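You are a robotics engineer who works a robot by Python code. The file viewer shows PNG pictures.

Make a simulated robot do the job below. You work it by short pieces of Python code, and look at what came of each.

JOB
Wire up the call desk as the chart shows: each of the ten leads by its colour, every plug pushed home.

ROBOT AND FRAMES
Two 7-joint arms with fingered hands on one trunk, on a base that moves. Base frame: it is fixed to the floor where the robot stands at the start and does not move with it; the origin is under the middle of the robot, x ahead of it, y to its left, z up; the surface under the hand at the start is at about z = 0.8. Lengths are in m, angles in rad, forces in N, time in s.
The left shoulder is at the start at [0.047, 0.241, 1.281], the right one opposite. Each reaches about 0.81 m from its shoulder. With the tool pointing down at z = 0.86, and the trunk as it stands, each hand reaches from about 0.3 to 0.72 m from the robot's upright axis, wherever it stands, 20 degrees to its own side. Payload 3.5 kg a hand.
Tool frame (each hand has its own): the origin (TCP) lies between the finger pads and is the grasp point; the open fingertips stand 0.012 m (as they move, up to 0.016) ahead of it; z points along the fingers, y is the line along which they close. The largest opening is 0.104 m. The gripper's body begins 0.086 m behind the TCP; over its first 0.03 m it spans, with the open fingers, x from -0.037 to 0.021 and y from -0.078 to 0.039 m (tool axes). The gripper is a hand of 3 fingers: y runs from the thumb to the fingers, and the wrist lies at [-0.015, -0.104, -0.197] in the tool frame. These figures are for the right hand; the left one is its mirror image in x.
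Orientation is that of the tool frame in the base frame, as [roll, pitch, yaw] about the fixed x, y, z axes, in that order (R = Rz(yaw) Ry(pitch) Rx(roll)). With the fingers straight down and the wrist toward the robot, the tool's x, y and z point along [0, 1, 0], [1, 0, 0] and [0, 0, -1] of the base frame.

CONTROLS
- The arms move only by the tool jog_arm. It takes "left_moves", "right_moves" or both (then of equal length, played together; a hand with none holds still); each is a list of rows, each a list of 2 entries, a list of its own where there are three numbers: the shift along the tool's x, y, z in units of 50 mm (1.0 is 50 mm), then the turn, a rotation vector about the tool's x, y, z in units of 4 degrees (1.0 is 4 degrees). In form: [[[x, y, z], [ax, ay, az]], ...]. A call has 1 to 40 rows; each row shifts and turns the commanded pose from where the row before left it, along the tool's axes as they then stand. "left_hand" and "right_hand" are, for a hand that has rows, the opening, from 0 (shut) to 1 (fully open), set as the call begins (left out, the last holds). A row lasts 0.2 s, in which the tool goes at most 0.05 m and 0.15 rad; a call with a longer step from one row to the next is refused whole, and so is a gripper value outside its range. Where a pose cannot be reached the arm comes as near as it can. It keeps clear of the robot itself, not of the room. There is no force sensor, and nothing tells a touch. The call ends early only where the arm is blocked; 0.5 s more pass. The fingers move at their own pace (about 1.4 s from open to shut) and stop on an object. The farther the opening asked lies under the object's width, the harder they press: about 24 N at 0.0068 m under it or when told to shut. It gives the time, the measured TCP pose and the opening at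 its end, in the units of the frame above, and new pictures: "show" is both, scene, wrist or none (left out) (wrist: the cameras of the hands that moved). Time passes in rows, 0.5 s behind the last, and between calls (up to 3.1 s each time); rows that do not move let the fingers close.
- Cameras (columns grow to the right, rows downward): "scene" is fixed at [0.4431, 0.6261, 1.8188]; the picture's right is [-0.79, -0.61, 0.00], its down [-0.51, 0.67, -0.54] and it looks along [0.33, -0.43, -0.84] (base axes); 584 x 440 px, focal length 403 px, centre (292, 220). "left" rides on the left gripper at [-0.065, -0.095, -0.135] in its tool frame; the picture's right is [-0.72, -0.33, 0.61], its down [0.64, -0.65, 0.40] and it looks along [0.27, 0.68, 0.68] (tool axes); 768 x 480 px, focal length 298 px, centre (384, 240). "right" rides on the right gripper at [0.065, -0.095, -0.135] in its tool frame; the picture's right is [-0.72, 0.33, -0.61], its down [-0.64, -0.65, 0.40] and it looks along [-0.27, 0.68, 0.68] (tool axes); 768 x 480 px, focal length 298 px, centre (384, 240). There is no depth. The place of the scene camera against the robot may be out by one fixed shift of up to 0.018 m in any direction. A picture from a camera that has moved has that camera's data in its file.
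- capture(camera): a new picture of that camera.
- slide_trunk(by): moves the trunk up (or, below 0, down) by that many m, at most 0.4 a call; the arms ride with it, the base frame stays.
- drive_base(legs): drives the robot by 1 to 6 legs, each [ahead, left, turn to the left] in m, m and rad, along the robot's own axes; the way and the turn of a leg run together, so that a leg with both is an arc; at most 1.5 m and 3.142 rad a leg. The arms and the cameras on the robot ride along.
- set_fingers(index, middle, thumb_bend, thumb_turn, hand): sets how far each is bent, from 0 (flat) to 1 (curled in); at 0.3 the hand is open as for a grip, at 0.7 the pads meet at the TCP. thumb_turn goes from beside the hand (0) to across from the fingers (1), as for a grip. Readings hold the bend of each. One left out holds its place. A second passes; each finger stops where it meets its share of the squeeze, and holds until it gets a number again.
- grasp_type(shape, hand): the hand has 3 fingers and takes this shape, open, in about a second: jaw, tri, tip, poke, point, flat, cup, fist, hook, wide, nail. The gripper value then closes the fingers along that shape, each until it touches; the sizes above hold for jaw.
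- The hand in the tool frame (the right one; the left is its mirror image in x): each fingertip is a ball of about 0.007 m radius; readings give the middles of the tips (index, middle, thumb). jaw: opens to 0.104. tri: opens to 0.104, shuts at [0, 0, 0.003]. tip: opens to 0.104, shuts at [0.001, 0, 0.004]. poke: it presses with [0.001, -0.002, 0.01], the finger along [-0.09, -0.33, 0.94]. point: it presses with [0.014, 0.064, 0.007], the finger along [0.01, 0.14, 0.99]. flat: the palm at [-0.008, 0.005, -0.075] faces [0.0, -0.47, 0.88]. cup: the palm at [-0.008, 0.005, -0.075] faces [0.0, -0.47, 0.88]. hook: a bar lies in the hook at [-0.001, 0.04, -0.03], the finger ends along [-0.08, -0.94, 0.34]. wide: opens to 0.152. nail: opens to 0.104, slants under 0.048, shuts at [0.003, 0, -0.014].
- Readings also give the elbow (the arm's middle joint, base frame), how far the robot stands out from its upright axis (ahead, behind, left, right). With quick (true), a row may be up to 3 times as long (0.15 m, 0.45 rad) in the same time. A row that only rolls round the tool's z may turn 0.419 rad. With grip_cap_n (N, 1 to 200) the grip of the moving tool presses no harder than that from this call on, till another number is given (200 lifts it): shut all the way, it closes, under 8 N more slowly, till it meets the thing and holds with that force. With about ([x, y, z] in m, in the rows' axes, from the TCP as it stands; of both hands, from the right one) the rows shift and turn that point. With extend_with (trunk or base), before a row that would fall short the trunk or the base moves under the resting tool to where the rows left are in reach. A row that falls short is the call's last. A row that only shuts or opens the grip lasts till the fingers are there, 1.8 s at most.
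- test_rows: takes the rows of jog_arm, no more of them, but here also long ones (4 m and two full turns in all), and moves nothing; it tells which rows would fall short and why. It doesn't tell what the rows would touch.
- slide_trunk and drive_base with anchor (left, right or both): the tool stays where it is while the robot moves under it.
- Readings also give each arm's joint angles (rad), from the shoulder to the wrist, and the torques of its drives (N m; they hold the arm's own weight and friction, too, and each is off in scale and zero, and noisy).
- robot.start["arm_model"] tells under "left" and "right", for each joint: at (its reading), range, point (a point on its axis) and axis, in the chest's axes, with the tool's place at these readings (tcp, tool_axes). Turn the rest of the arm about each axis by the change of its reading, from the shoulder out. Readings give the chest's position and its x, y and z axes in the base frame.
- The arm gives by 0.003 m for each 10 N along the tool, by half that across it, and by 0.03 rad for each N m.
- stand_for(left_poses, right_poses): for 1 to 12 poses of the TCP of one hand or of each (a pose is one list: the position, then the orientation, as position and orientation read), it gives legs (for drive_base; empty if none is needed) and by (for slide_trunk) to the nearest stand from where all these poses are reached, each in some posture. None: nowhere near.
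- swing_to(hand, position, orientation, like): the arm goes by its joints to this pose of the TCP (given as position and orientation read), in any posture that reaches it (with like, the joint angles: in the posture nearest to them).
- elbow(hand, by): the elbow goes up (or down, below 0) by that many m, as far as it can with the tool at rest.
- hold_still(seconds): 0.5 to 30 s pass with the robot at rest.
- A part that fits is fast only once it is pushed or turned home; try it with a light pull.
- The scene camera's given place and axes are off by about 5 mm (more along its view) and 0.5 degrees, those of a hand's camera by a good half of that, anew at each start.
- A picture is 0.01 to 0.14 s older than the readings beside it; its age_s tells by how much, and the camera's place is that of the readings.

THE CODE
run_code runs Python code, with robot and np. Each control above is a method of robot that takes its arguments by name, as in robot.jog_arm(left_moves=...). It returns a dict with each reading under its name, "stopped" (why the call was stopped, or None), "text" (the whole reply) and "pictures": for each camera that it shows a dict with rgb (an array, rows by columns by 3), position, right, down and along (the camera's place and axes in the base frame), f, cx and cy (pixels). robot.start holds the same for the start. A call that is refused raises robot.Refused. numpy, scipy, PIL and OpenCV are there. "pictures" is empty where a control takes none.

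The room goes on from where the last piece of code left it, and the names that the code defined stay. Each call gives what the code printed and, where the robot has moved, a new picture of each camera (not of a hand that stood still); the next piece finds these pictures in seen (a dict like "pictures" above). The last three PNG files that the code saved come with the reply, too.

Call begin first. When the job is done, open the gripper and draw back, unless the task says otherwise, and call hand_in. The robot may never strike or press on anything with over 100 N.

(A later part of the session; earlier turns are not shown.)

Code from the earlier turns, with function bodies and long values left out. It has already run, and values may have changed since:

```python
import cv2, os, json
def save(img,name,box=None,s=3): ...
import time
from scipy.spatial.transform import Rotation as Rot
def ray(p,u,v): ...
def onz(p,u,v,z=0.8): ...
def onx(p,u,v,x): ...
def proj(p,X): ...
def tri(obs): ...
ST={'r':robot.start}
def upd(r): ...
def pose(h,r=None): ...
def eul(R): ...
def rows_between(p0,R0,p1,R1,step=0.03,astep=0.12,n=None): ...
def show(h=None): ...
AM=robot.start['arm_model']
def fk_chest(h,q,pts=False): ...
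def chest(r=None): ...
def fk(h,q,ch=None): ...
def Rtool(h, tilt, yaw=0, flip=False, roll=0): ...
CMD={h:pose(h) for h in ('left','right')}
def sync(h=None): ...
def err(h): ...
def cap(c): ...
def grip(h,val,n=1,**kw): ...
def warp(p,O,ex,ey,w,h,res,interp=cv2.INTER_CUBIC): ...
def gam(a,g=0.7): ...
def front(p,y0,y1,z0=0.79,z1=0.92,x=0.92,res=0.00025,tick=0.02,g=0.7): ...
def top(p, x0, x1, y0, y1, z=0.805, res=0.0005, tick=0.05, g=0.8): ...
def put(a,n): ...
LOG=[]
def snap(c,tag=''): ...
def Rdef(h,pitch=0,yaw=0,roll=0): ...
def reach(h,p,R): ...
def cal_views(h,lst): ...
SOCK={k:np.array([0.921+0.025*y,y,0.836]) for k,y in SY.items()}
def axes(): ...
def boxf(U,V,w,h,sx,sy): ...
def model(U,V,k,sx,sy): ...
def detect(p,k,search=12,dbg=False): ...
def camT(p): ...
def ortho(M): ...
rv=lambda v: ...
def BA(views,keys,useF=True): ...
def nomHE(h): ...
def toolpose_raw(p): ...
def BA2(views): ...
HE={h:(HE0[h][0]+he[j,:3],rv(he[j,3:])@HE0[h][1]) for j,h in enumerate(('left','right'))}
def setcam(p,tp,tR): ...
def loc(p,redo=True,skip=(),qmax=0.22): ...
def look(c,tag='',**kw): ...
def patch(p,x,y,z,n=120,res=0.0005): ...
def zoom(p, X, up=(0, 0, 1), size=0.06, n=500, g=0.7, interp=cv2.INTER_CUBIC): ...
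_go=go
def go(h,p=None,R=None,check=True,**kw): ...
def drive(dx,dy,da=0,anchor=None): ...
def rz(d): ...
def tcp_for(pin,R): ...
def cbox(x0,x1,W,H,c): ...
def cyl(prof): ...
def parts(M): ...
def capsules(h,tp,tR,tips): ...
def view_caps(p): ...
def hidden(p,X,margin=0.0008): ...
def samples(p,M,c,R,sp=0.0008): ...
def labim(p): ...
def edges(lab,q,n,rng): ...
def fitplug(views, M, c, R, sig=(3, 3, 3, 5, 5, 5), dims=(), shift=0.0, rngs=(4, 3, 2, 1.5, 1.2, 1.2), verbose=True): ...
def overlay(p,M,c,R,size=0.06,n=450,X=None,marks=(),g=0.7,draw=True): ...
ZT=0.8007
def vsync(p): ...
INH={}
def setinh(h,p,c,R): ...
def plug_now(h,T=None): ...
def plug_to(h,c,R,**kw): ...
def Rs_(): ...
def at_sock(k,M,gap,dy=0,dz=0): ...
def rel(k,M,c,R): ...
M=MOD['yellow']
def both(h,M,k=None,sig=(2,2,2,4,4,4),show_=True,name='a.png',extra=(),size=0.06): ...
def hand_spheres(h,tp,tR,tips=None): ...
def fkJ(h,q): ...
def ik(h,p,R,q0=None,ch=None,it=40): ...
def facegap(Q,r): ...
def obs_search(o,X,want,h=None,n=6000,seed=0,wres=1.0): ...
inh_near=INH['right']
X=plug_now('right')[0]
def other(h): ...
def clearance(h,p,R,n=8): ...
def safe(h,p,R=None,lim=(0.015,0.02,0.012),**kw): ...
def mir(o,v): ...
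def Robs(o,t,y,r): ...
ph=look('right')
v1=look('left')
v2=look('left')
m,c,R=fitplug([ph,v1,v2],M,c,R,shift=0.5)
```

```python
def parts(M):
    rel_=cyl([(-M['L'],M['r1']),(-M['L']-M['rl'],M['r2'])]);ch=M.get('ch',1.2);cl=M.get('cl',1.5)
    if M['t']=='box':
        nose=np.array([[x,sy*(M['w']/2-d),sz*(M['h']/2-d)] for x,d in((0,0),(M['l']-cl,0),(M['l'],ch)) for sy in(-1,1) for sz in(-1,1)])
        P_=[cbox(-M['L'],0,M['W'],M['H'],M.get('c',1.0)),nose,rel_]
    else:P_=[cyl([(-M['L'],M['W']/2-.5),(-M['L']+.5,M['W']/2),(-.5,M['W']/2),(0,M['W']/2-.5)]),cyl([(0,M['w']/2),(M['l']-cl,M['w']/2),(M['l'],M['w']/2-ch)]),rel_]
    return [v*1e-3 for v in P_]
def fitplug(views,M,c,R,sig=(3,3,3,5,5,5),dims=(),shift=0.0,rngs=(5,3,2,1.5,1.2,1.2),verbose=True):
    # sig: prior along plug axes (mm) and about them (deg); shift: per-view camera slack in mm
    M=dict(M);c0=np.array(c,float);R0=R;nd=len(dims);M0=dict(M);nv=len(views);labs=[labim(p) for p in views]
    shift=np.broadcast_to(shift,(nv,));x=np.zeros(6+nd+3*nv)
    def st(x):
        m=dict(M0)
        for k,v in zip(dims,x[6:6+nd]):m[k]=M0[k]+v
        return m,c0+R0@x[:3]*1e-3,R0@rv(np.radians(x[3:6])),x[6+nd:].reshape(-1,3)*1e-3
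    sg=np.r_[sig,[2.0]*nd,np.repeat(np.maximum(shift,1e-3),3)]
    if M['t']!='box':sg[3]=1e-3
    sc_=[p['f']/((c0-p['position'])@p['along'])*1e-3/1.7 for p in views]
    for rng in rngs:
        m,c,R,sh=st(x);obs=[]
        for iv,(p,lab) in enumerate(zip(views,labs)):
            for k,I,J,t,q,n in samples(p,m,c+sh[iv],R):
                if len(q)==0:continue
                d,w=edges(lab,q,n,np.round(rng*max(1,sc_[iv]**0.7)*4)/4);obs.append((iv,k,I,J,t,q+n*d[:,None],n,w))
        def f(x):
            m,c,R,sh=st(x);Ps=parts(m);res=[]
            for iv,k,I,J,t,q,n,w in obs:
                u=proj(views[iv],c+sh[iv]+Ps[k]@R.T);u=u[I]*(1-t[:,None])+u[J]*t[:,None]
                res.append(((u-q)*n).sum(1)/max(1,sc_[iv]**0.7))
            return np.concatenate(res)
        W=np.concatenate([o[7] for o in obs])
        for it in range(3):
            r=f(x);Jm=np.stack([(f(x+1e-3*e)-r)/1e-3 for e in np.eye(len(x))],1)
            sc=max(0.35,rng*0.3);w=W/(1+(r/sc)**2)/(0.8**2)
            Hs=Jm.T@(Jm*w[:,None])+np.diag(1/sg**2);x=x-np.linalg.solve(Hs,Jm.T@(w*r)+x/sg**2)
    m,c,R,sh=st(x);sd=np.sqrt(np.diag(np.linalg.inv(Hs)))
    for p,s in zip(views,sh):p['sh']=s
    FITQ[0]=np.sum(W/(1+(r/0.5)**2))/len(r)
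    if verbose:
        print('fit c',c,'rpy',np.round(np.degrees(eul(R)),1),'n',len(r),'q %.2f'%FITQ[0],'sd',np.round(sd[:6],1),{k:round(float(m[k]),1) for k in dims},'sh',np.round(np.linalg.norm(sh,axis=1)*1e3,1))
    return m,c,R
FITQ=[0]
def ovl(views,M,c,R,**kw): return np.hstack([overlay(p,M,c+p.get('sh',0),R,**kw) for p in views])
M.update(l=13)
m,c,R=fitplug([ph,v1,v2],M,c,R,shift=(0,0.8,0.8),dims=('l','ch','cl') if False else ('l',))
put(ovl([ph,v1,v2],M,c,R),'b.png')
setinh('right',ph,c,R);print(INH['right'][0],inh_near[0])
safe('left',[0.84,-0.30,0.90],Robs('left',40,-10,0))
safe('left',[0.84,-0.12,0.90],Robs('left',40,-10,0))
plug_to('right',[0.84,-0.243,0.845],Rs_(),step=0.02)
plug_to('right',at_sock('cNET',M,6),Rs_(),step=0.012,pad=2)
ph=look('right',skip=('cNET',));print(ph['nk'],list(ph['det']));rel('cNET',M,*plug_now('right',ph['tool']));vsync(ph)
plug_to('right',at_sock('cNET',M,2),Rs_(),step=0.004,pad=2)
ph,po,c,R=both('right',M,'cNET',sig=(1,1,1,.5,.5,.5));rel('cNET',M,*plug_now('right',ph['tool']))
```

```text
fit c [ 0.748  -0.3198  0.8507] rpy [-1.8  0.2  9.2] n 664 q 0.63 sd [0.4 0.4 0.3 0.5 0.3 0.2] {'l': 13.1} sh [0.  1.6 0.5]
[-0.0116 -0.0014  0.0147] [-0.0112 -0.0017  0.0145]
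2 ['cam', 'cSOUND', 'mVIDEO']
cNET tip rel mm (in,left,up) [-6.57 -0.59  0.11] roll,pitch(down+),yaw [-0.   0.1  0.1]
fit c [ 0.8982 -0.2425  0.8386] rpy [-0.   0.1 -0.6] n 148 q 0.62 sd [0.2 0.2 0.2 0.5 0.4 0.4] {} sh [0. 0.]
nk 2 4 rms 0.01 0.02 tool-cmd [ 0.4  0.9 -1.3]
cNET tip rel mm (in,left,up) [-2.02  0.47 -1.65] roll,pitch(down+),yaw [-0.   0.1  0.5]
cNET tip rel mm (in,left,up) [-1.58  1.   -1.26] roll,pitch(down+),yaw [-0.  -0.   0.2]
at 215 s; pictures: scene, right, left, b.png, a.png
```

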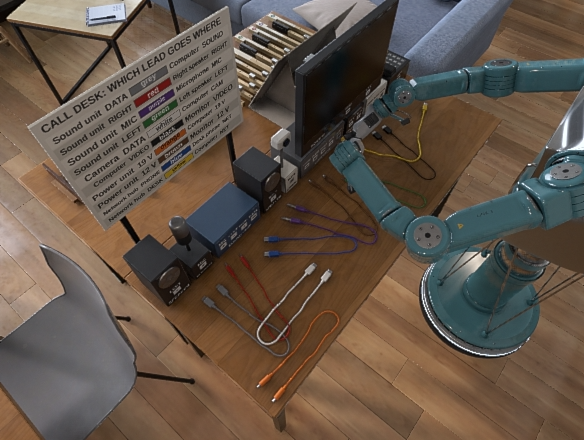

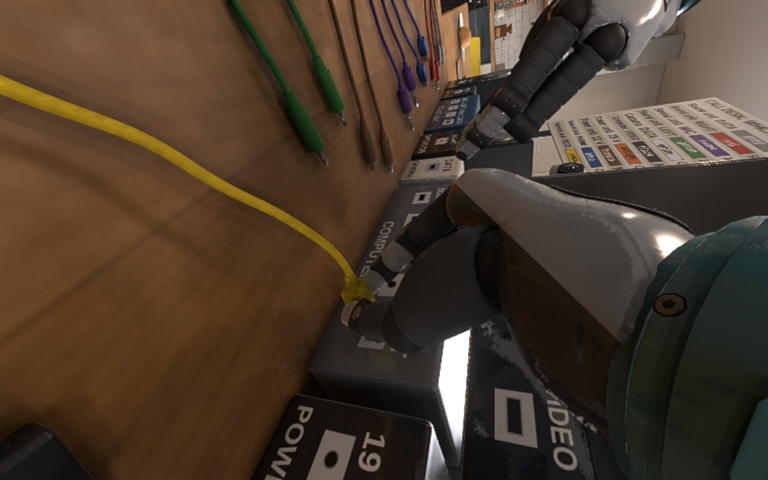

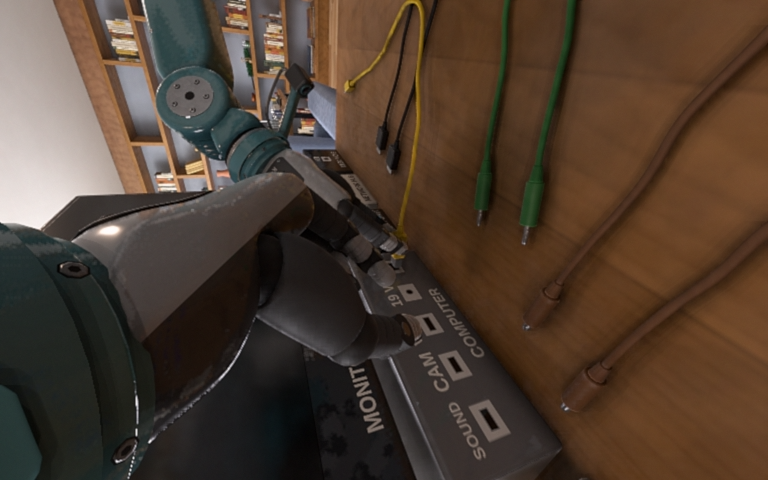

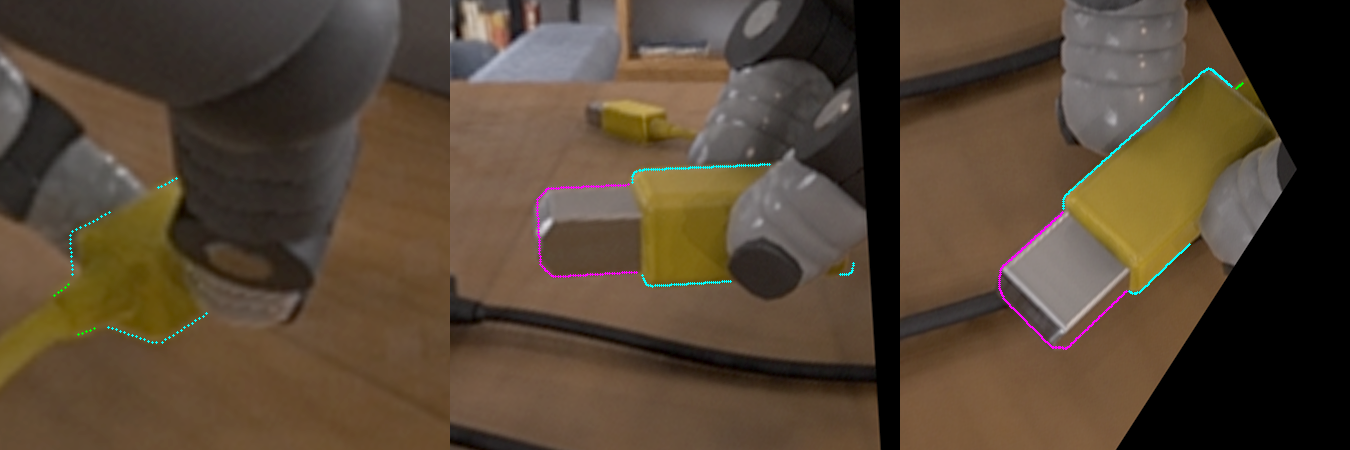

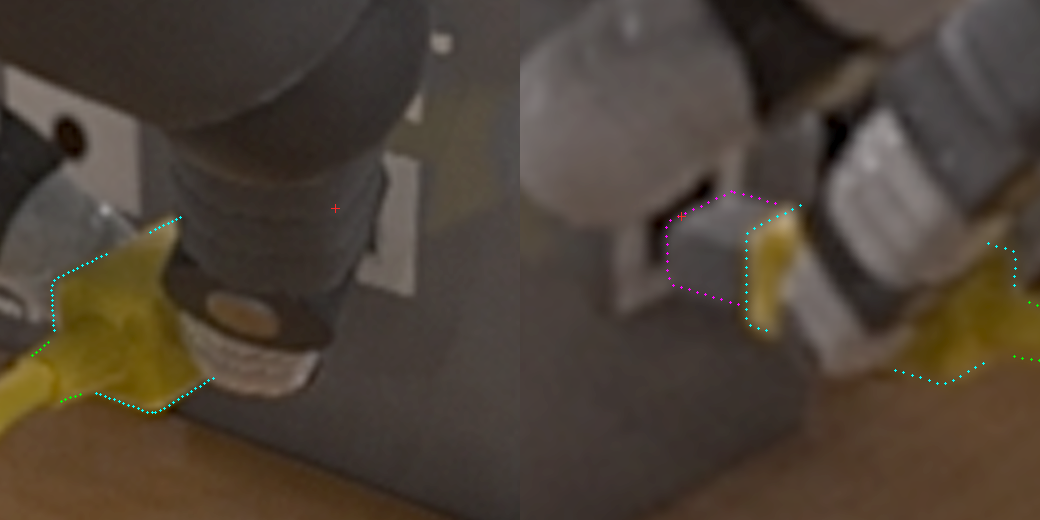

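```python
def handmask(cam):
    m=np.zeros((480,768),np.uint8)
    poly=np.array([[330,335],[345,295],[362,262],[385,228],[445,178],[470,160],[560,178],[700,215],[768,210],[768,480],[615,480],[600,445],[545,400],[495,340],[445,385],[400,392],[345,360]])
    cv2.fillPoly(m,[poly],1)
    return m if cam=='right' else m[:,::-1].copy()
HM={c_:handmask(c_) for c_ in('left','right')}
RES=0.0003;Y0=0.53;Z1=0.96;MW=int(1.24/RES);MH=int(0.16/RES)
def planeO(): ex,ey,ez=axes();return SOCK['cam']+ey*(Y0-SOCK['cam'][1])+ez*(Z1-SOCK['cam'][2])
def planeX(u,v): ex,ey,ez=axes();return planeO()-np.multiply.outer(u,ey)*RES-np.multiply.outer(v,ez)*RES
def hp(a):
    a=np.log(a+12);return cv2.GaussianBlur(a,(0,0),1.2)-cv2.GaussianBlur(a,(0,0),8)
U_,V_=np.meshgrid(np.arange(MW)*1.0,np.arange(MH)*1.0);XP=planeX(U_,V_)
acc=np.zeros((MH,MW));wsum=np.zeros((MH,MW))
for p in LOG[:56]:
    if p['nk']<3:continue
    uv=(proj(p,XP)-0.5).astype(np.float32);D=XP-p['position'];zz=D@p['along'];dist=np.linalg.norm(D,axis=2)
    g=cv2.remap(p['rgb'].astype(np.float32).mean(2),uv[...,0],uv[...,1],cv2.INTER_CUBIC).clip(0)
    ok=cv2.remap((1-HM[p['cam']]).astype(np.uint8),uv[...,0],uv[...,1],cv2.INTER_NEAREST)*(zz>0.02)
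    ok=cv2.erode(ok.astype(np.uint8),np.ones((21,21)))
    area=(D@axes()[0])/np.maximum(zz,0.02)**3
    w=ok*(area*(D@axes()[0]/dist)/25)**3*(dist<0.36)
    acc+=w*hp(g);wsum+=w
REF=(acc/np.maximum(wsum,1e-9)).astype(np.float32)
FACES=[(0.513,0.436,0.87),(0.411,0.351,0.868),(0.327,0.155,0.872),(0.130,0.055,0.87),(0.031,-0.023,0.868),(-0.047,-0.269,0.872),(-0.293,-0.384,0.872),(-0.407,-0.532,0.87),(-0.558,-0.69,0.868)]
fm=np.zeros((MH,MW),np.uint8)
for a,b,zt in FACES: fm[int((Z1-zt)/RES):int((Z1-0.806)/RES),int((Y0-a)/RES):int((Y0-b)/RES)]=1
fm[int((Z1-0.953)/RES):int((Z1-0.904)/RES),int((Y0+0.05)/RES):int((Y0+0.47)/RES)]=1
fm&=(wsum>0.02).astype(np.uint8)
PH=22
ev=cv2.cornerMinEigenVal(REF,2*PH-6,3);ev*=cv2.erode(fm,np.ones((2*PH+1,2*PH+1)),borderValue=0)
FEAT=[];e2=ev.copy()
while True:
    j,i=np.unravel_index(e2.argmax(),e2.shape)
    if e2[j,i]<ev.max()*0.02:break
    FEAT.append((i,j));e2[max(0,j-34):j+34,max(0,i-34):i+34]=0
FEAT=np.array(FEAT);print(len(FEAT))
im=np.repeat((128+REF*220).clip(0,255).astype(np.uint8)[...,None],3,2)
for i,j in FEAT:cv2.rectangle(im,(int(i-PH),int(j-PH)),(int(i+PH),int(j+PH)),(255,0,0),1)
h3=MW//3;put(cv2.resize(np.vstack([im[:,k*h3:(k+1)*h3] for k in range(3)]),None,fx=0.7,fy=0.7,interpolation=cv2.INTER_AREA),'a.png')
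```

```text
240
at 215 s; pictures: a.png
```

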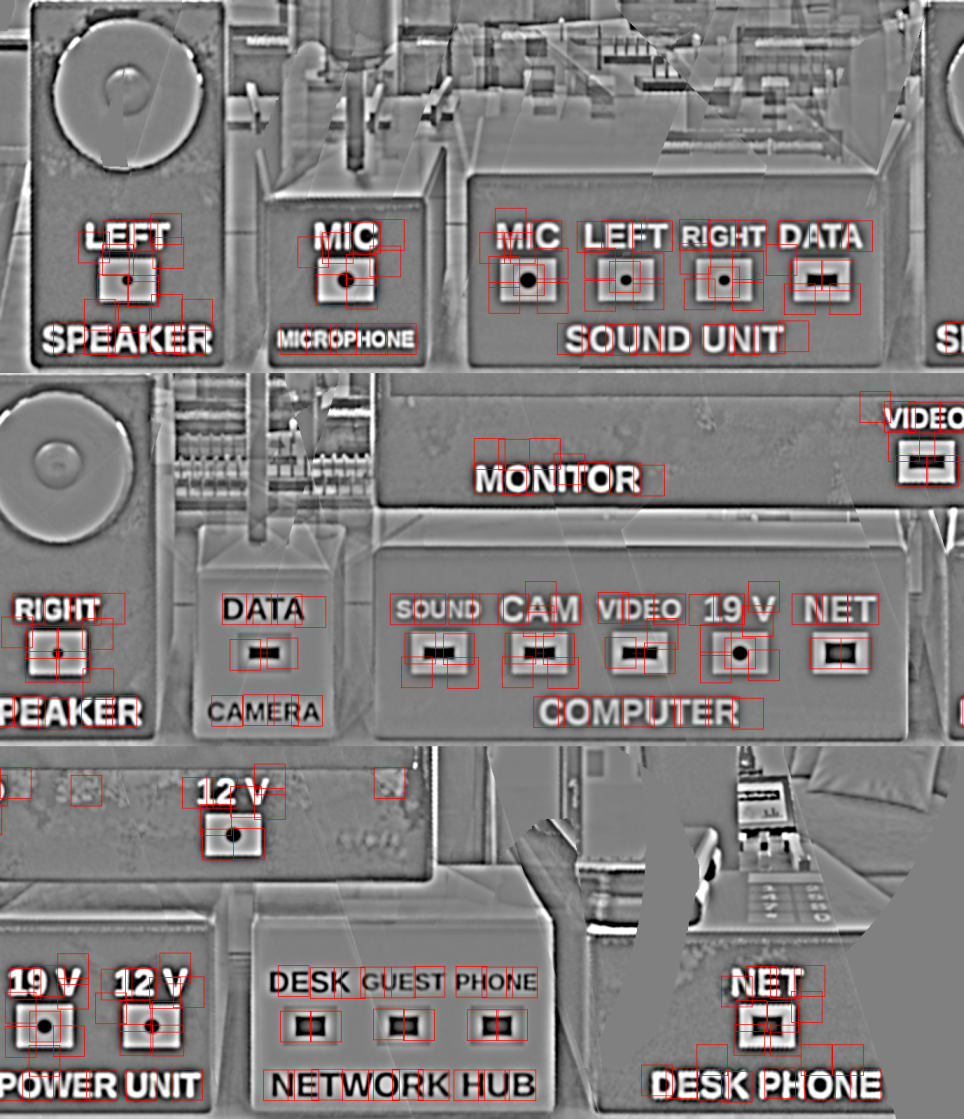

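```python
FX=planeX(FEAT[:,0]*1.0,FEAT[:,1]*1.0)
REFB={s:(cv2.GaussianBlur(REF,(0,0),s) if s else REF) for s in(0,1,2,3)}
def feats(p,SR=14):
    ex,ey,ez=axes();D=FX-p['position'];zz=D@p['along'];dist=np.linalg.norm(D,axis=1);uv=proj(p,FX);out=[]
    g=p['rgb'].astype(np.float32).mean(2);q=dict(p);q['rgb']=g;hm=HM[p['cam']]
    for n in np.where((zz>0.04)&(dist<0.40)&(D@ex/dist>0.33)&(uv[:,0]>5)&(uv[:,0]<763)&(uv[:,1]>5)&(uv[:,1]<475))[0]:
        cs=proj(p,np.array([FX[n]+(a*ey+b*ez)*PH*RES for a in(-1,1) for b in(-1,1)]))
        if cs.min()<1 or cs[:,0].max()>767 or cs[:,1].max()>479:continue
        if hm[int(uv[n,1]),int(uv[n,0])] and uv[n,0]*(1 if p['cam']=='right' else -1)+(0 if p['cam']=='right' else 768)>430:continue
        m=PH+SR+12
        U,V=np.meshgrid(np.arange(-m,m+1.),np.arange(-m,m+1.));w=(proj(p,planeX(U+FEAT[n,0],V+FEAT[n,1]))-0.5).astype(np.float32)
        a=hp(cv2.remap(g,w[...,0],w[...,1],cv2.INTER_CUBIC,borderMode=cv2.BORDER_REPLICATE).clip(0))[12:-12,12:-12]
        pix=2*PH/min(np.linalg.norm(cs[0]-cs[1]),np.linalg.norm(cs[0]-cs[2]))
        i,j=FEAT[n];T=REFB[int(np.clip(round(pix*0.45-0.6),0,3))][j-PH:j+PH+1,i-PH:i+PH+1]
        cc=cv2.matchTemplate(a,T,cv2.TM_CCOEFF_NORMED);b,a_=np.unravel_index(cc.argmax(),cc.shape)
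        if cc.max()<0.88 or min(a_,b)<1 or max(a_,b)>2*SR-1:continue
        gx=(cc[b,a_+1]-cc[b,a_-1])/2;gy=(cc[b+1,a_]-cc[b-1,a_])/2
        Hh=np.array([[cc[b,a_+1]-2*cc[b,a_]+cc[b,a_-1],(cc[b+1,a_+1]+cc[b-1,a_-1]-cc[b+1,a_-1]-cc[b-1,a_+1])/4],[0,cc[b+1,a_]-2*cc[b,a_]+cc[b-1,a_]]]);Hh[1,0]=Hh[0,1]
        d=-np.linalg.solve(Hh,[gx,gy])
        if abs(d).max()>1.2:continue
        out.append((n,*proj(p,planeX(np.array(i+a_-SR+d[0]),np.array(j+b-SR+d[1]))),cc.max()))
    return np.array(out).reshape(-1,4)
def loc(p,skip=(),**kw):
    p.setdefault('raw',camT(p));tp,tR=toolpose_raw(p);setcam(p,tp,tR);F=feats(p);p['F']=F
    p['nk']=len(F);p['rms']=0;p['dv']=np.zeros(6);p['sd']=np.full(3,.8)
    if len(F)<3:return p
    X=FX[F[:,0].astype(int)];uv=F[:,1:3];sg=(0.08+2.5*(1-F[:,3]))[:,None]
    def f(d):
        setcam(p,tp+d[:3]*1e-3,rv(d[3:]*1e-3)@tR)
        return ((proj(p,X)-uv)/sg).ravel()
    x=np.zeros(6);pri=np.array([.9]*3+[1.4]*3)
    for sc in(20,8,4,2,2,2):
        r=f(x);J=np.stack([(f(x+1e-2*e)-r)/1e-2 for e in np.eye(6)],1);r2=np.repeat((r.reshape(-1,2)**2).sum(1),2);w=1/(1+r2/sc**2)**2
        Hs=J.T@(J*w[:,None])+np.diag(1/pri**2);x=x-np.linalg.solve(Hs,J.T@(w*r)+x/pri**2)
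    r=f(x).reshape(-1,2)*sg;e=np.linalg.norm(r,axis=1);p['res']=r;p['rms']=float(np.median(e));p['dv']=x;p['nk']=int((e<0.5).sum());p['sd']=np.sqrt(np.diag(np.linalg.inv(Hs)))[:3]
    return p
t=time.time()
for p in LOG[-3:]+[LOG[-10],LOG[-9]]:
    old=p['tool'][0].copy();loc(p);print(p['id'],p['cam'],len(p['F']),p['nk'],'%.2f'%p['rms'],np.round(p['dv'],1),'sd',np.round(p['sd'],2),'chg',np.round((p['tool'][0]-old)*1e3,2),'tool-cmd',np.round((p['tool'][0]-p['cmd'][0])*1e3,2))
print(time.time()-t)
rel('cNET',M,*plug_now('right',LOG[-3]['tool']));rel('cNET',M,*plug_now('right',LOG[-2]['tool']))
```

```text
72 right 21 20 0.18 [ 0.6 -0.2 -0.5 -1.1 -0.2  0.4] sd [0.1  0.05 0.07] chg [ 0.09 -0.01  0.09] tool-cmd [-0.48 -0.65  0.24]
73 right 21 19 0.16 [-0.6 -0.6 -0.1 -0.3  0.1 -0.2] sd [0.1  0.05 0.06] chg [-0.46 -0.58  0.26] tool-cmd [-0.03  0.3  -1.01]
74 left 40 40 0.06 [-0.5 -0.3  0.9  2.5 -1.2  0.2] sd [0.1  0.07 0.06] chg [-0.37  0.01  0.11] tool-cmd [ 0.06 -1.65  0.47]
65 right 20 20 0.06 [-0.7 -0.4  0.2  0.4  0.   0.1] sd [0.35 0.26 0.25] chg [-0.02  0.31  0.31] tool-cmd [-0.29  0.62  0.39]
66 left 45 45 0.05 [-0.1  0.1  0.4 -1.1  0.1 -0.3] sd [0.12 0.1  0.11] chg [-0.16  0.01  0.04] tool-cmd [ 0.28 -0.94  1.56]
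0.817227840423584
cNET tip rel mm (in,left,up) [-6.48 -0.58  0.2 ] roll,pitch(down+),yaw [-0.   0.1  0.2]
cNET tip rel mm (in,left,up) [-2.04  0.41 -1.  ] roll,pitch(down+),yaw [-0.  -0.   0.2]
at 215 s; pictures: none, as the robot has not moved
```

```python
def nudge(h,d,dR=None,about=None,n=1,pad=1,**kw):
    p,R=CMD[h]
    if dR is not None:
        p=about+dR@(p-about);R=dR@R
    return _go(h,p+np.array(d),R,n=n,pad=pad,**kw)
def tiprel(h,k,M,p):
    c,R=plug_now(h,p['tool']);tip=c+R[:,0]*M['l']*1e-3
    return Rs_().T@(tip-SOCK[k])*1e3,np.degrees(eul(Rs_().T@R))
def servo(h,k,M,gap,tol=0.3,it=6,gain=0.9,off=(0,0)):
    for i in range(it+1):
        p=look(h);d,e=tiprel(h,k,M,p);print('  servo',np.round(d,2),np.round(e,1),p['nk'],'sd %.2f'%p['sd'].max())
        er=np.array([-gap,off[0],off[1]])-d
        if (abs(er[1:]).max()<tol and abs(er[0])<0.9) or i==it:return p,d
        nudge(h,Rs_()@er*gain*1e-3)
p,d=servo('right','cNET',M,2)
for i in range(2):
    upd(robot.hold_still(seconds=1));p=look('right');print(tiprel('right','cNET',M,p))
```

```text
servo [-2.01  0.44 -1.  ] [-0.  -0.   0.2] 19 sd 0.10
  servo [-2.16  0.23  0.11] [-0.1  0.1  0.1] 21 sd 0.09
(array([-2.1632,  0.2788,  0.0842]), array([-0.0843,  0.1077,  0.1446]))
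(array([-2.1686,  0.3258,  0.1039]), array([-0.0812,  0.1042,  0.1437]))
at 217 s; pictures: scene
```

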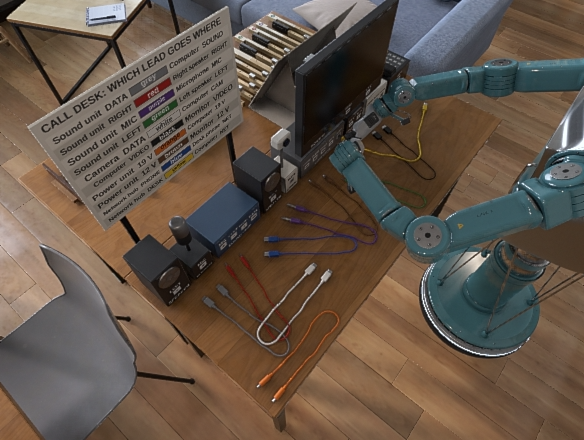

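```python
def slip(h,M,ref,p):
    c,R=plug_now(h,ref['tool']);X=c-R[:,0]*(M['L']+2)*1e-3
    u=proj(ref,X);ax=proj(ref,X+R[:,0]*1e-3)-u;k=np.linalg.norm(ax);ax/=k
    def crop(q,r): 
        a=cv2.getRectSubPix(labim(q),(2*r+1,2*r+1),(float(u[0]-.5),float(u[1]-.5)));return cv2.resize(a,None,fx=4,fy=4,interpolation=cv2.INTER_CUBIC)
    T=crop(ref,11);A=crop(p,21)
    # mask: plug silhouette grown a little
    mk=np.zeros(T.shape[:2],np.uint8)
    for v in (parts(M)[0],parts(M)[2]):
        cv2.fillConvexPoly(mk,cv2.convexHull(((proj(ref,c+v@R.T)-u+11.5)*4).astype(np.int32)),1)
    mk=cv2.dilate(mk,np.ones((13,13)))
    cc=cv2.matchTemplate(A,T,cv2.TM_CCOEFF_NORMED,mask=mk.astype(np.float32));j,i=np.unravel_index(np.nan_to_num(cc).argmax(),cc.shape)
    d=np.array([i-40,j-40])/4;px=ref['f']/((X-ref['position'])@ref['along'])*1e-3
    return np.array([d@ax/k,d@[-ax[1],ax[0]]/px]),cc[j,i]
def push(h,k,M,steps,ref,ctr=True):
    ex=axes()[0]
    for s in steps:
        nudge(h,ex*s*1e-3,n=max(1,int(abs(s)/1.5)))
        p=look(h);d,e=tiprel(h,k,M,p);sl,q=slip(h,M,ref,p);TR[h]+=s
        print('cmd %.1f'%TR[h],'tool',np.round(d,2),np.round(e,1),'slip',np.round(sl,2),'%.2f'%q,'nk',p['nk'],'w',ST['r'][h+'_gripper_width'])
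    return p
ref=p;TR={'right':-2.16,'left':0}
p=push('right','cNET',M,[2,2,2],ref)
po=look('left')
c,R=plug_now('right',p['tool']);po['other']=p['tool'];put(ovl([p,po],M,c,R,n=520,X=c),'a.png')
```

```text
cmd -0.2 tool [ 0.15 -0.33  0.02] [-0.1  0.   0.2] slip [0. 0.] 0.97 nk 20 w 0.0069
cmd 1.8 tool [ 1.97 -0.17  0.54] [-0.1  0.   0.2] slip [0. 0.] 0.96 nk 24 w 0.0069
cmd 3.8 tool [2.67 0.11 0.53] [-0.   0.1  0.1] slip [-0.17 -0.06] 0.96 nk 25 w 0.0069
at 219 s; pictures: scene, right, a.png
```

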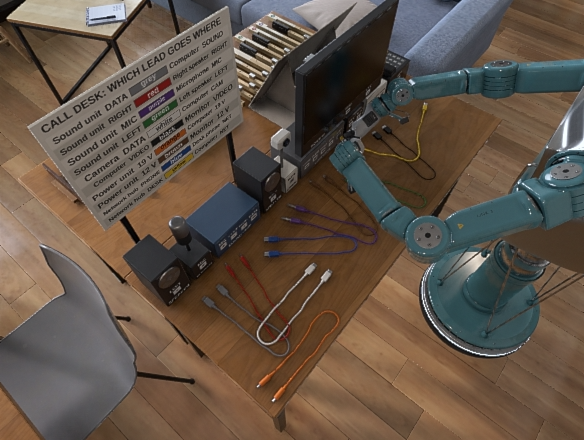

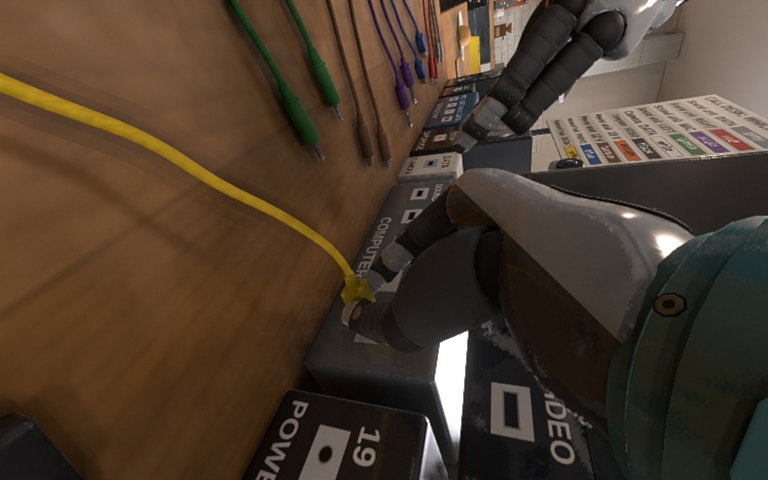

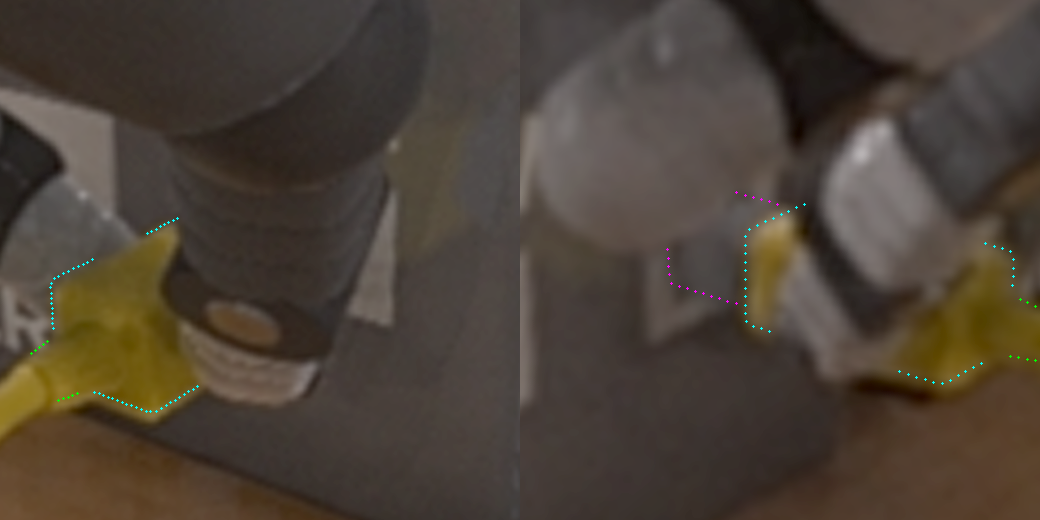

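```python
def push(h,k,M,steps,ref,maxlag=4.5):
    ex=axes()[0]
    for s in steps:
        nudge(h,ex*s*1e-3,n=max(1,int(abs(s)/1.5)))
        p=look(h);d,e=tiprel(h,k,M,p);sl,q=slip(h,M,ref,p);TR[h]+=s
        print('cmd %.1f'%TR[h],'tool',np.round(d,2),np.round(e,1),'slip',np.round(sl,2),'%.2f'%q,'nk',p['nk'],'w',ST['r'][h+'_gripper_width'])
        if TR[h]-d[0]-sl[0]>maxlag:print('lag');break
    return p
p=push('right','cNET',M,[2,2,2,2,2],ref)
po=look('left')
c,R=plug_now('right',p['tool']);po['other']=p['tool'];put(ovl([p,po],M,c,R,n=520,X=c),'a.png')
```

```text
cmd 5.8 tool [4.93 0.4  1.02] [-0.1  0.1  0.2] slip [-0.7  -1.31] 0.86 nk 23 w 0.0068
cmd 7.8 tool [6.66 0.01 1.1 ] [-0.   0.1  0.2] slip [-1.8 -1.2] 0.88 nk 24 w 0.006
cmd 9.8 tool [8.05 0.48 1.17] [-0.   0.2  0.2] slip [-2.15 -1.31] 0.86 nk 25 w 0.006
cmd 11.8 tool [9.69 1.04 1.33] [-0.   0.4  0.3] slip [-2.67 -1.47] 0.89 nk 26 w 0.006
lag
at 221 s; pictures: scene, right, a.png
```

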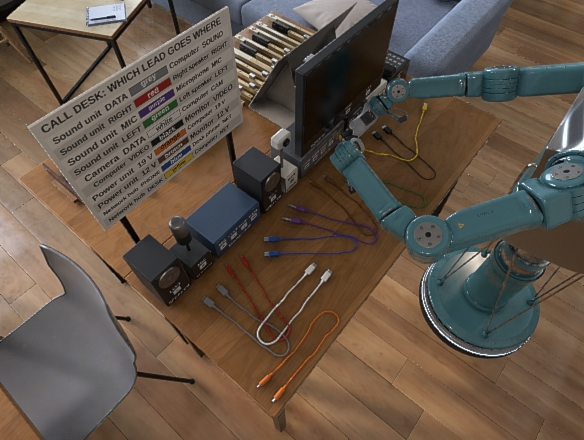

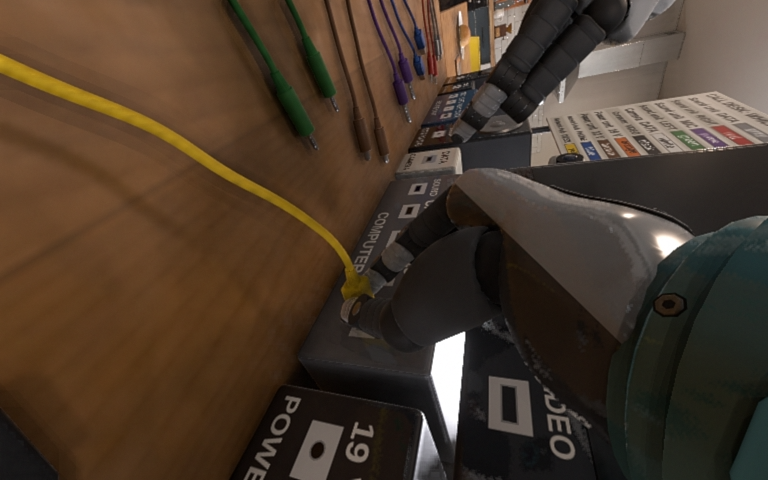

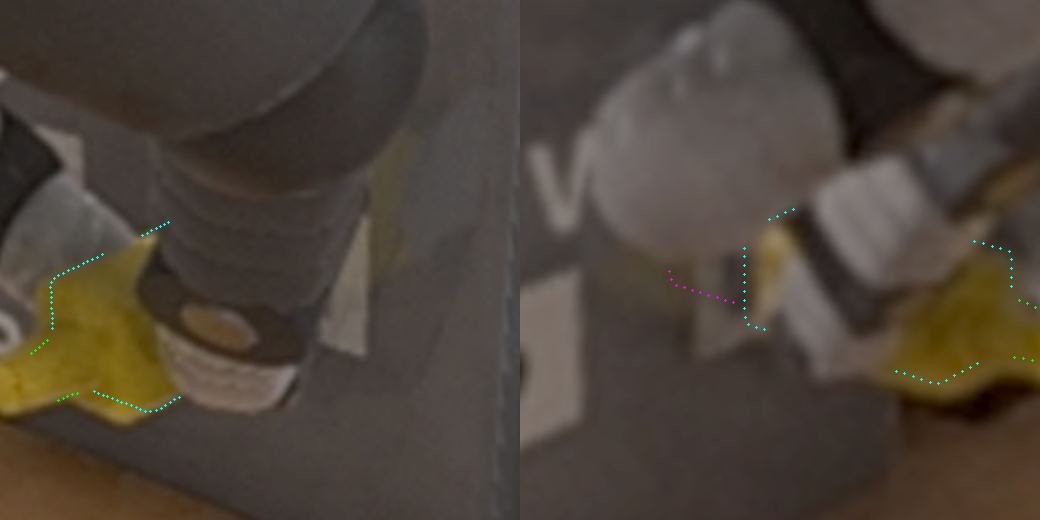

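```python
safe('left',[0.85,-0.16,0.935],Robs('left',55,-25,-20));err('left')
p=push('right','cNET',M,[2,2],ref,maxlag=8)
po=look('left');po['other']=p['tool'];p['other']=po['tool']
c,R=plug_now('right',p['tool']);m,c,R=fitplug([p,po],M,c-R[:,0]*0.003,R,sig=(3,1,1,2,3,3));rel('cNET',M,c,R)
put(ovl([p,po],M,c,R,n=520,X=c),'a.png');print(ST['r']['right_fingertips'])
```

```text
left cmd [ 0.85  -0.16   0.935] err mm [-1.4  0.1  0.4] fk [-1.8 -0.1  0.8] ang [-0.04 -0.2   0.18] w 0.0274
cmd 13.8 tool [9.47 0.64 0.96] [-0.2  0.4  0.2] slip [-1.3  -1.35] 0.89 nk 24 w 0.0057
cmd 15.8 tool [9.5  0.46 0.82] [-0.   0.3  0.3] slip [-1.13 -1.29] 0.91 nk 26 w 0.0057
fit c [ 0.9082 -0.2424  0.8408] rpy [-0.2  0.5 -1.4] n 169 q 0.53 sd [0.2 0.4 0.2 1.2 0.5 0.9] {} sh [0. 0.]
cNET tip rel mm (in,left,up) [7.93 0.56 0.5 ] roll,pitch(down+),yaw [-0.2  0.5 -0.3]
[[0.0021, 0.0099, 0.0038], [-0.009, -0.003, -0.0588], [0.001, -0.0123, 0.0026]]
at 225 s; pictures: scene, left, a.png
```

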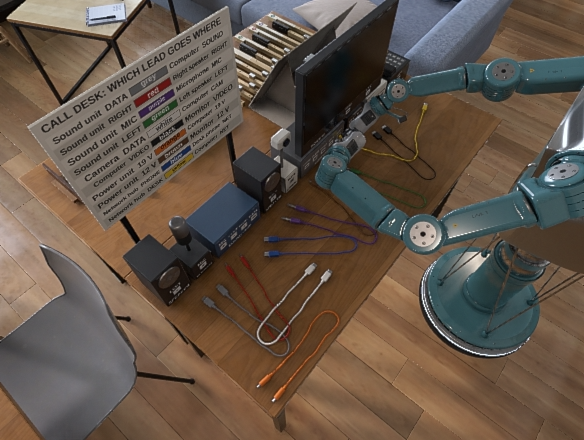

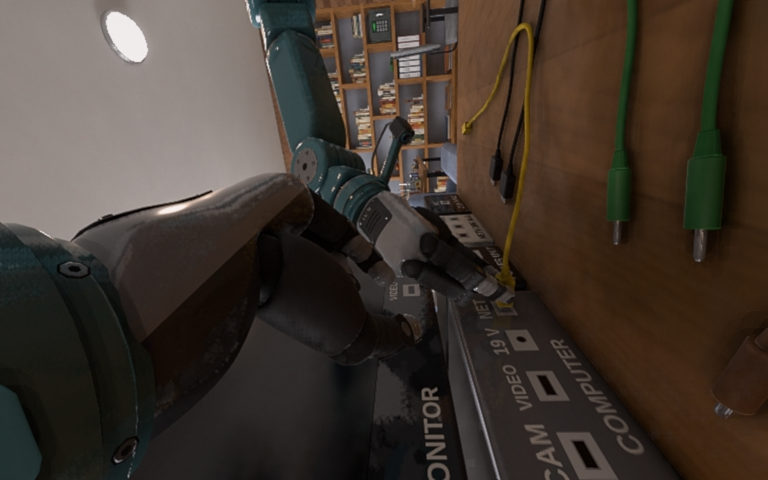

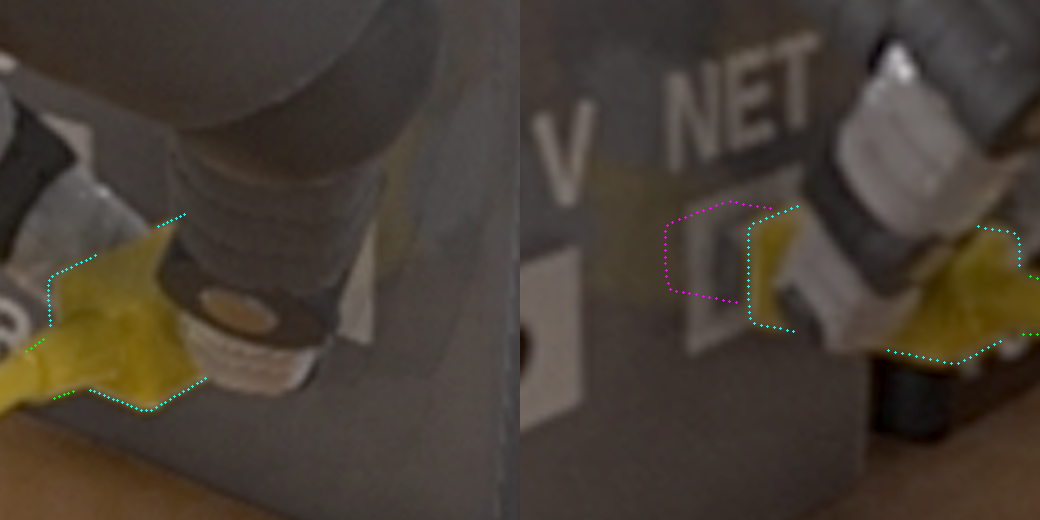

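```python
q0=np.array(ST['r']['right_joint torques'])
p=push('right','cNET',M,[6],ref,maxlag=20)
print([l for l in ST['r']['text'].split('\n') if not l.startswith('left_')]);print(q0)
po=look('left');po['other']=p['tool'];p['other']=po['tool']
c,R=plug_now('right',p['tool']);m,c,R=fitplug([p,po],M,c-R[:,0]*0.003,R,sig=(3,1,1,2,3,3));rel('cNET',M,c,R)
put(ovl([p,po],M,c,R,n=520,X=c),'a.png')
```

```text
OFF right [-0.0126 -0.0003  0.0012] [0.062  0.4849 0.3738]
clock: 227.1
left_position: [0.8496, -0.1616, 0.9352]
left_orientation: [2.577, -0.88, 0.019]
left_gripper_width: 0.0274
left_shape: tip
left_bend: [0.6, 0.93, 0.6, 1.0]
left_fingertips: [[0.0003, 0.019, 0.0039], [0.0089, -0.0039, -0.0479], [-0.0002, -0.0204, 0.003]]
left_joint angles: [1.045, 0.747, -0.702, 1.134, 2.269, -1.155, -2.3]
left_joint torques: [9.69, 3.08, 4.78, 2.18, 0.78, 0.16, 0.03]
cmd 21.8 tool [ 9.85 -0.72  0.41] [0.  0.4 0.4] slip [-0.85 -1.05] 0.94 nk 28 w 0.0057
['clock: 227.1', 'right_position: [0.8917, -0.2433, 0.848]', 'right_orientation: [3.058, 0.586, 3.119]', 'right_gripper_width: 0.0057', 'right_shape: tip', 'right_bend: [0.66, 1.0, 0.66, 1.0]', 'right_fingertips: [[0.002, 0.01, 0.0052], [-0.009, -0.003, -0.0588], [0.001, -0.0123, 0.0026]]', 'right_joint angles: [1.538, -0.34, -1.936, 0.29, 2.403, -0.508, -1.559]', 'right_joint torques: [16.19, 2.07, 1.66, -4.91, -0.43, 1.96, -0.37]', 'right_elbow: [0.5654, -0.4983, 1.0784]', "right joints allow a turn about the tool's z of: [0.175, 0.0]", 'trunk travel left (down, up): [-0.246, 0.508]', 'robot x, y, heading: [0.215, -0.385, -0.001]', 'stands out: [0.691, 0.24, 0.506, 0.308]', 'chest position: [0.2774, -0.3824, 1.152]', 'chest axes: [[0.9846, -0.0019, -0.175], [0.002, 1.0, -0.0001], [0.175, -0.0003, 0.9846]]']
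[16.08  1.44  1.64 -4.28 -0.07  1.71 -0.37]
fit c [ 0.9087 -0.2434  0.8411] rpy [-0.7 -1.  -0.6] n 169 q 0.55 sd [0.2 0.4 0.2 1.2 0.5 1. ] {} sh [0. 0.]
cNET tip rel mm (in,left,up) [ 8.5  -0.29  1.17] roll,pitch(down+),yaw [-0.7 -1.   0.5]
at 227 s; pictures: scene, a.png
```

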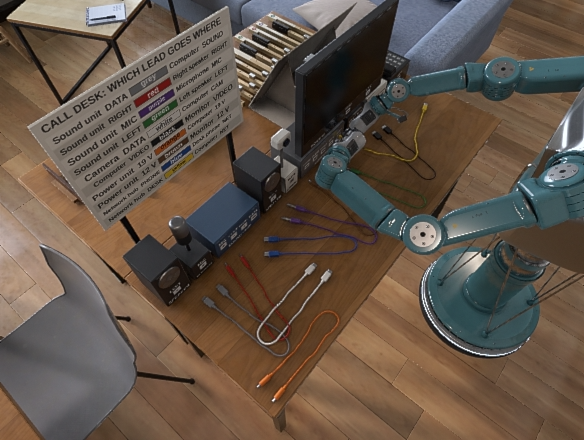

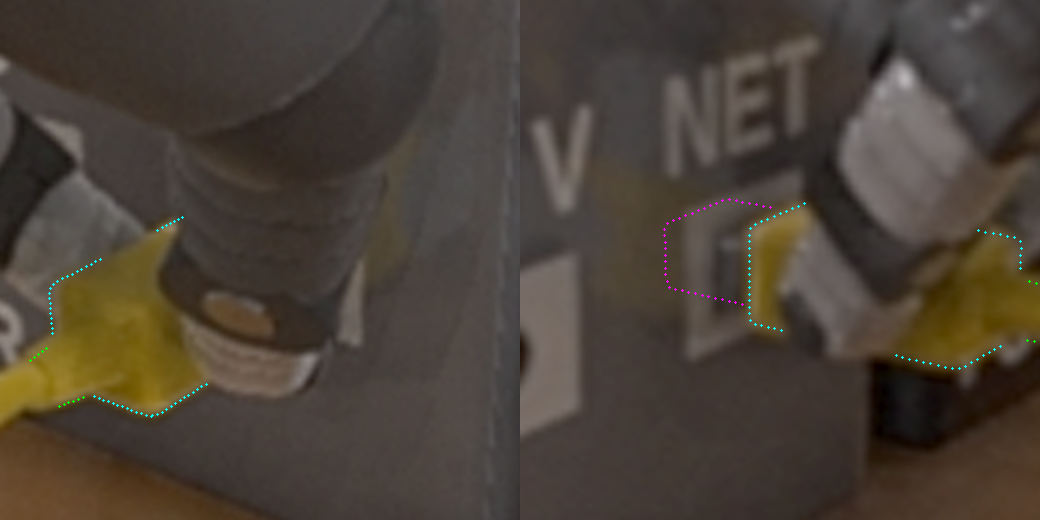

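```python
r=grip('right',0.22,n=3);print(r['right_gripper_width'])
sync('right')
safe('left',[0.78,-0.10,0.95],Robs('left',40,-10,0))
go('right',CMD['right'][0]+[-0.02,0,0.03],step=0.01,check=False)
drive(0.03,0.12,anchor='right');show()
p=look('right');vsync(p)
safe('left',[0.85,-0.16,0.935],Robs('left',55,-25,-20));err('left')
po=look('left');po['other']=p['tool'];p['other']=po['tool']
m,c,R=fitplug([p,po],M,c,Rs_(),sig=(3,1,1,2,3,3));rel('cNET',M,c,R)
put(ovl([p,po],M,c,R,n=520,X=c),'a.png')
```

```text
0.0238
base [0.2453, -0.2612, 0.001]
left p [0.8101, 0.0192, 0.9494] o [3.138, -0.702, -0.167] w 0.0274 q [1.098, 1.143, -0.846, 1.728, 1.876, -0.963, -1.644] elb [0.4559, 0.2436, 1.0744]
right p [0.8756, -0.2442, 0.8748] o [3.058, 0.595, 3.115] w 0.0238 q [1.941, 0.204, -2.274, 1.37, 1.986, -0.079, -0.836] elb [0.6238, -0.5413, 1.187]
base [0.2453, -0.2612, 0.001] chest [0.3092, -0.264, 1.1501] t 236.0
left cmd [ 0.85  -0.16   0.935] err mm [ 0.8 -0.5  1.9] fk [0.2 0.9 0.9] ang [-0.26 -0.04 -0.2 ] w 0.0274
fit c [ 0.9087 -0.2432  0.8409] rpy [-1.5  0.1  0. ] n 269 q 0.61 sd [0.1 0.1 0.1 1.1 0.4 0.5] {} sh [0. 0.]
cNET tip rel mm (in,left,up) [8.51 0.07 0.65] roll,pitch(down+),yaw [-1.5  0.1  1.1]
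at 238 s; pictures: scene, right, a.png
```

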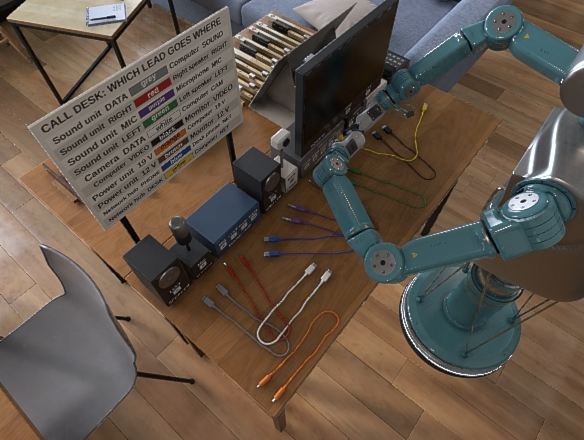

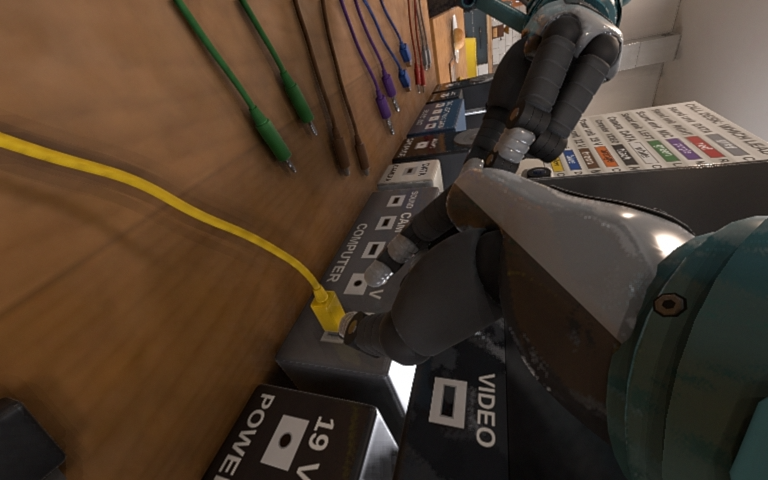

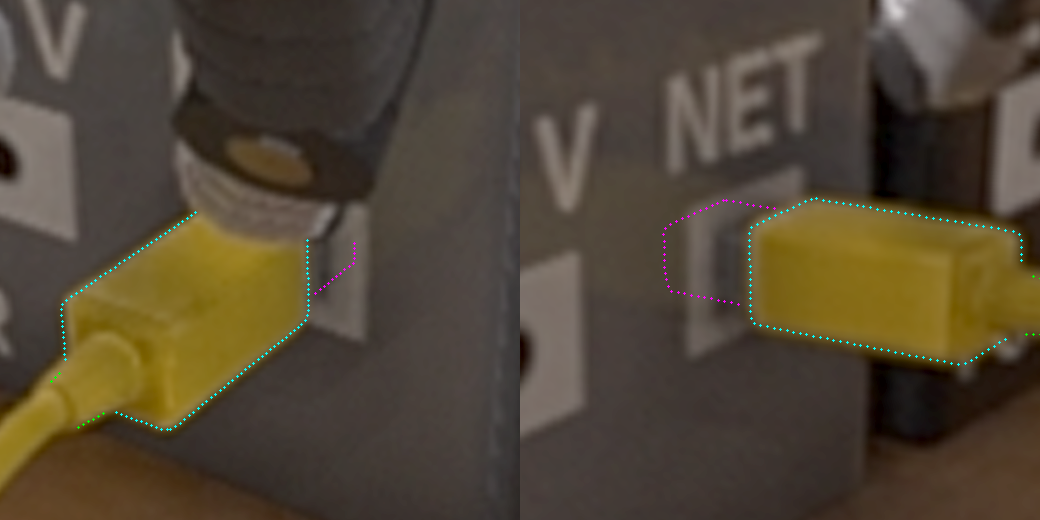

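```python
r=upd(robot.elbow(hand='right',by=-0.15));show('right')
p=look('right');print((p['tool'][0]-CMD['right'][0])*1e3);vsync(p)
Rg=Rs_()@Rtool('right',38)
pin=c-R[:,0]*0.017
go('right',tcp_for(pin+[0,0,0.012],Rg),Rg,step=0.01,grip=0.25)
p=look('right');vsync(p)
go('right',tcp_for(pin,Rg),Rg,step=0.005)
p=look('right');print((p['tool'][0]-tcp_for(pin,Rg))*1e3);vsync(p)
go('right',tcp_for(pin,Rg),Rg,step=0.005)
r=grip('right',0,n=4);print(r['right_fingertips']);show('right')
ref=look('right');setinh('right',ref,c,R);d,e=tiprel('right','cNET',M,ref);TR['right']=d[0];print(d)
p=push('right','cNET',M,[2,2,2,2,2],ref,maxlag=6)
po=look('left');po['other']=p['tool'];p['other']=po['tool']
c,R=plug_now('right',p['tool']);m,c,R=fitplug([p,po],M,c-R[:,0]*0.002,R,sig=(3,1,1,2,3,3));rel('cNET',M,c,R)
put(ovl([p,po],M,c,R,n=520,X=c),'a.png')
```

```text
right p [0.8743, -0.2447, 0.8754] o [3.06, 0.591, 3.115] w 0.0238 q [1.34, 0.333, -1.293, 1.368, 1.185, -0.717, -0.815] elb [0.5993, -0.579, 1.0383]
base [0.2453, -0.2611, 0.001] chest [0.3087, -0.2629, 1.1495] t 239.5
[ 0.0149  0.0572 -0.3349]
[-0.3706 -0.1632 -1.1783]
[[0.0017, 0.0109, 0.0039], [-0.009, -0.0037, -0.0555], [0.0007, -0.0122, 0.0025]]
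right p [0.89, -0.2414, 0.8442] o [3.139, 0.666, 3.121] w 0.0049 q [1.306, 0.276, -1.339, 1.299, 0.998, -0.667, -0.74] elb [0.5978, -0.5587, 1.0247]
base [0.2453, -0.2611, 0.001] chest [0.3088, -0.263, 1.1495] t 243.7
[8.5071 0.0719 0.6465]
cmd 10.5 tool [9.04 0.67 0.5 ] [-1.5  0.1  1.1] slip [-0.34  0.22] 0.94 nk 25 w 0.005
cmd 12.5 tool [9.36 1.   0.47] [-1.5  0.1  1.2] slip [-1.   0.2] 0.95 nk 24 w 0.005
cmd 14.5 tool [10.18  1.89  0.25] [-1.5  0.3  1.2] slip [-1.8   0.45] 0.94 nk 25 w 0.0052
lag
fit c [ 0.9085 -0.242   0.8408] rpy [-1.7 -2.8 -2.6] n 159 q 0.52 sd [0.2 0.4 0.2 1.3 0.5 1. ] {} sh [0. 0.]
cNET tip rel mm (in,left,up) [8.29 0.68 1.21] roll,pitch(down+),yaw [-1.7 -2.8 -1.5]
at 245 s; pictures: scene, right, a.png
```

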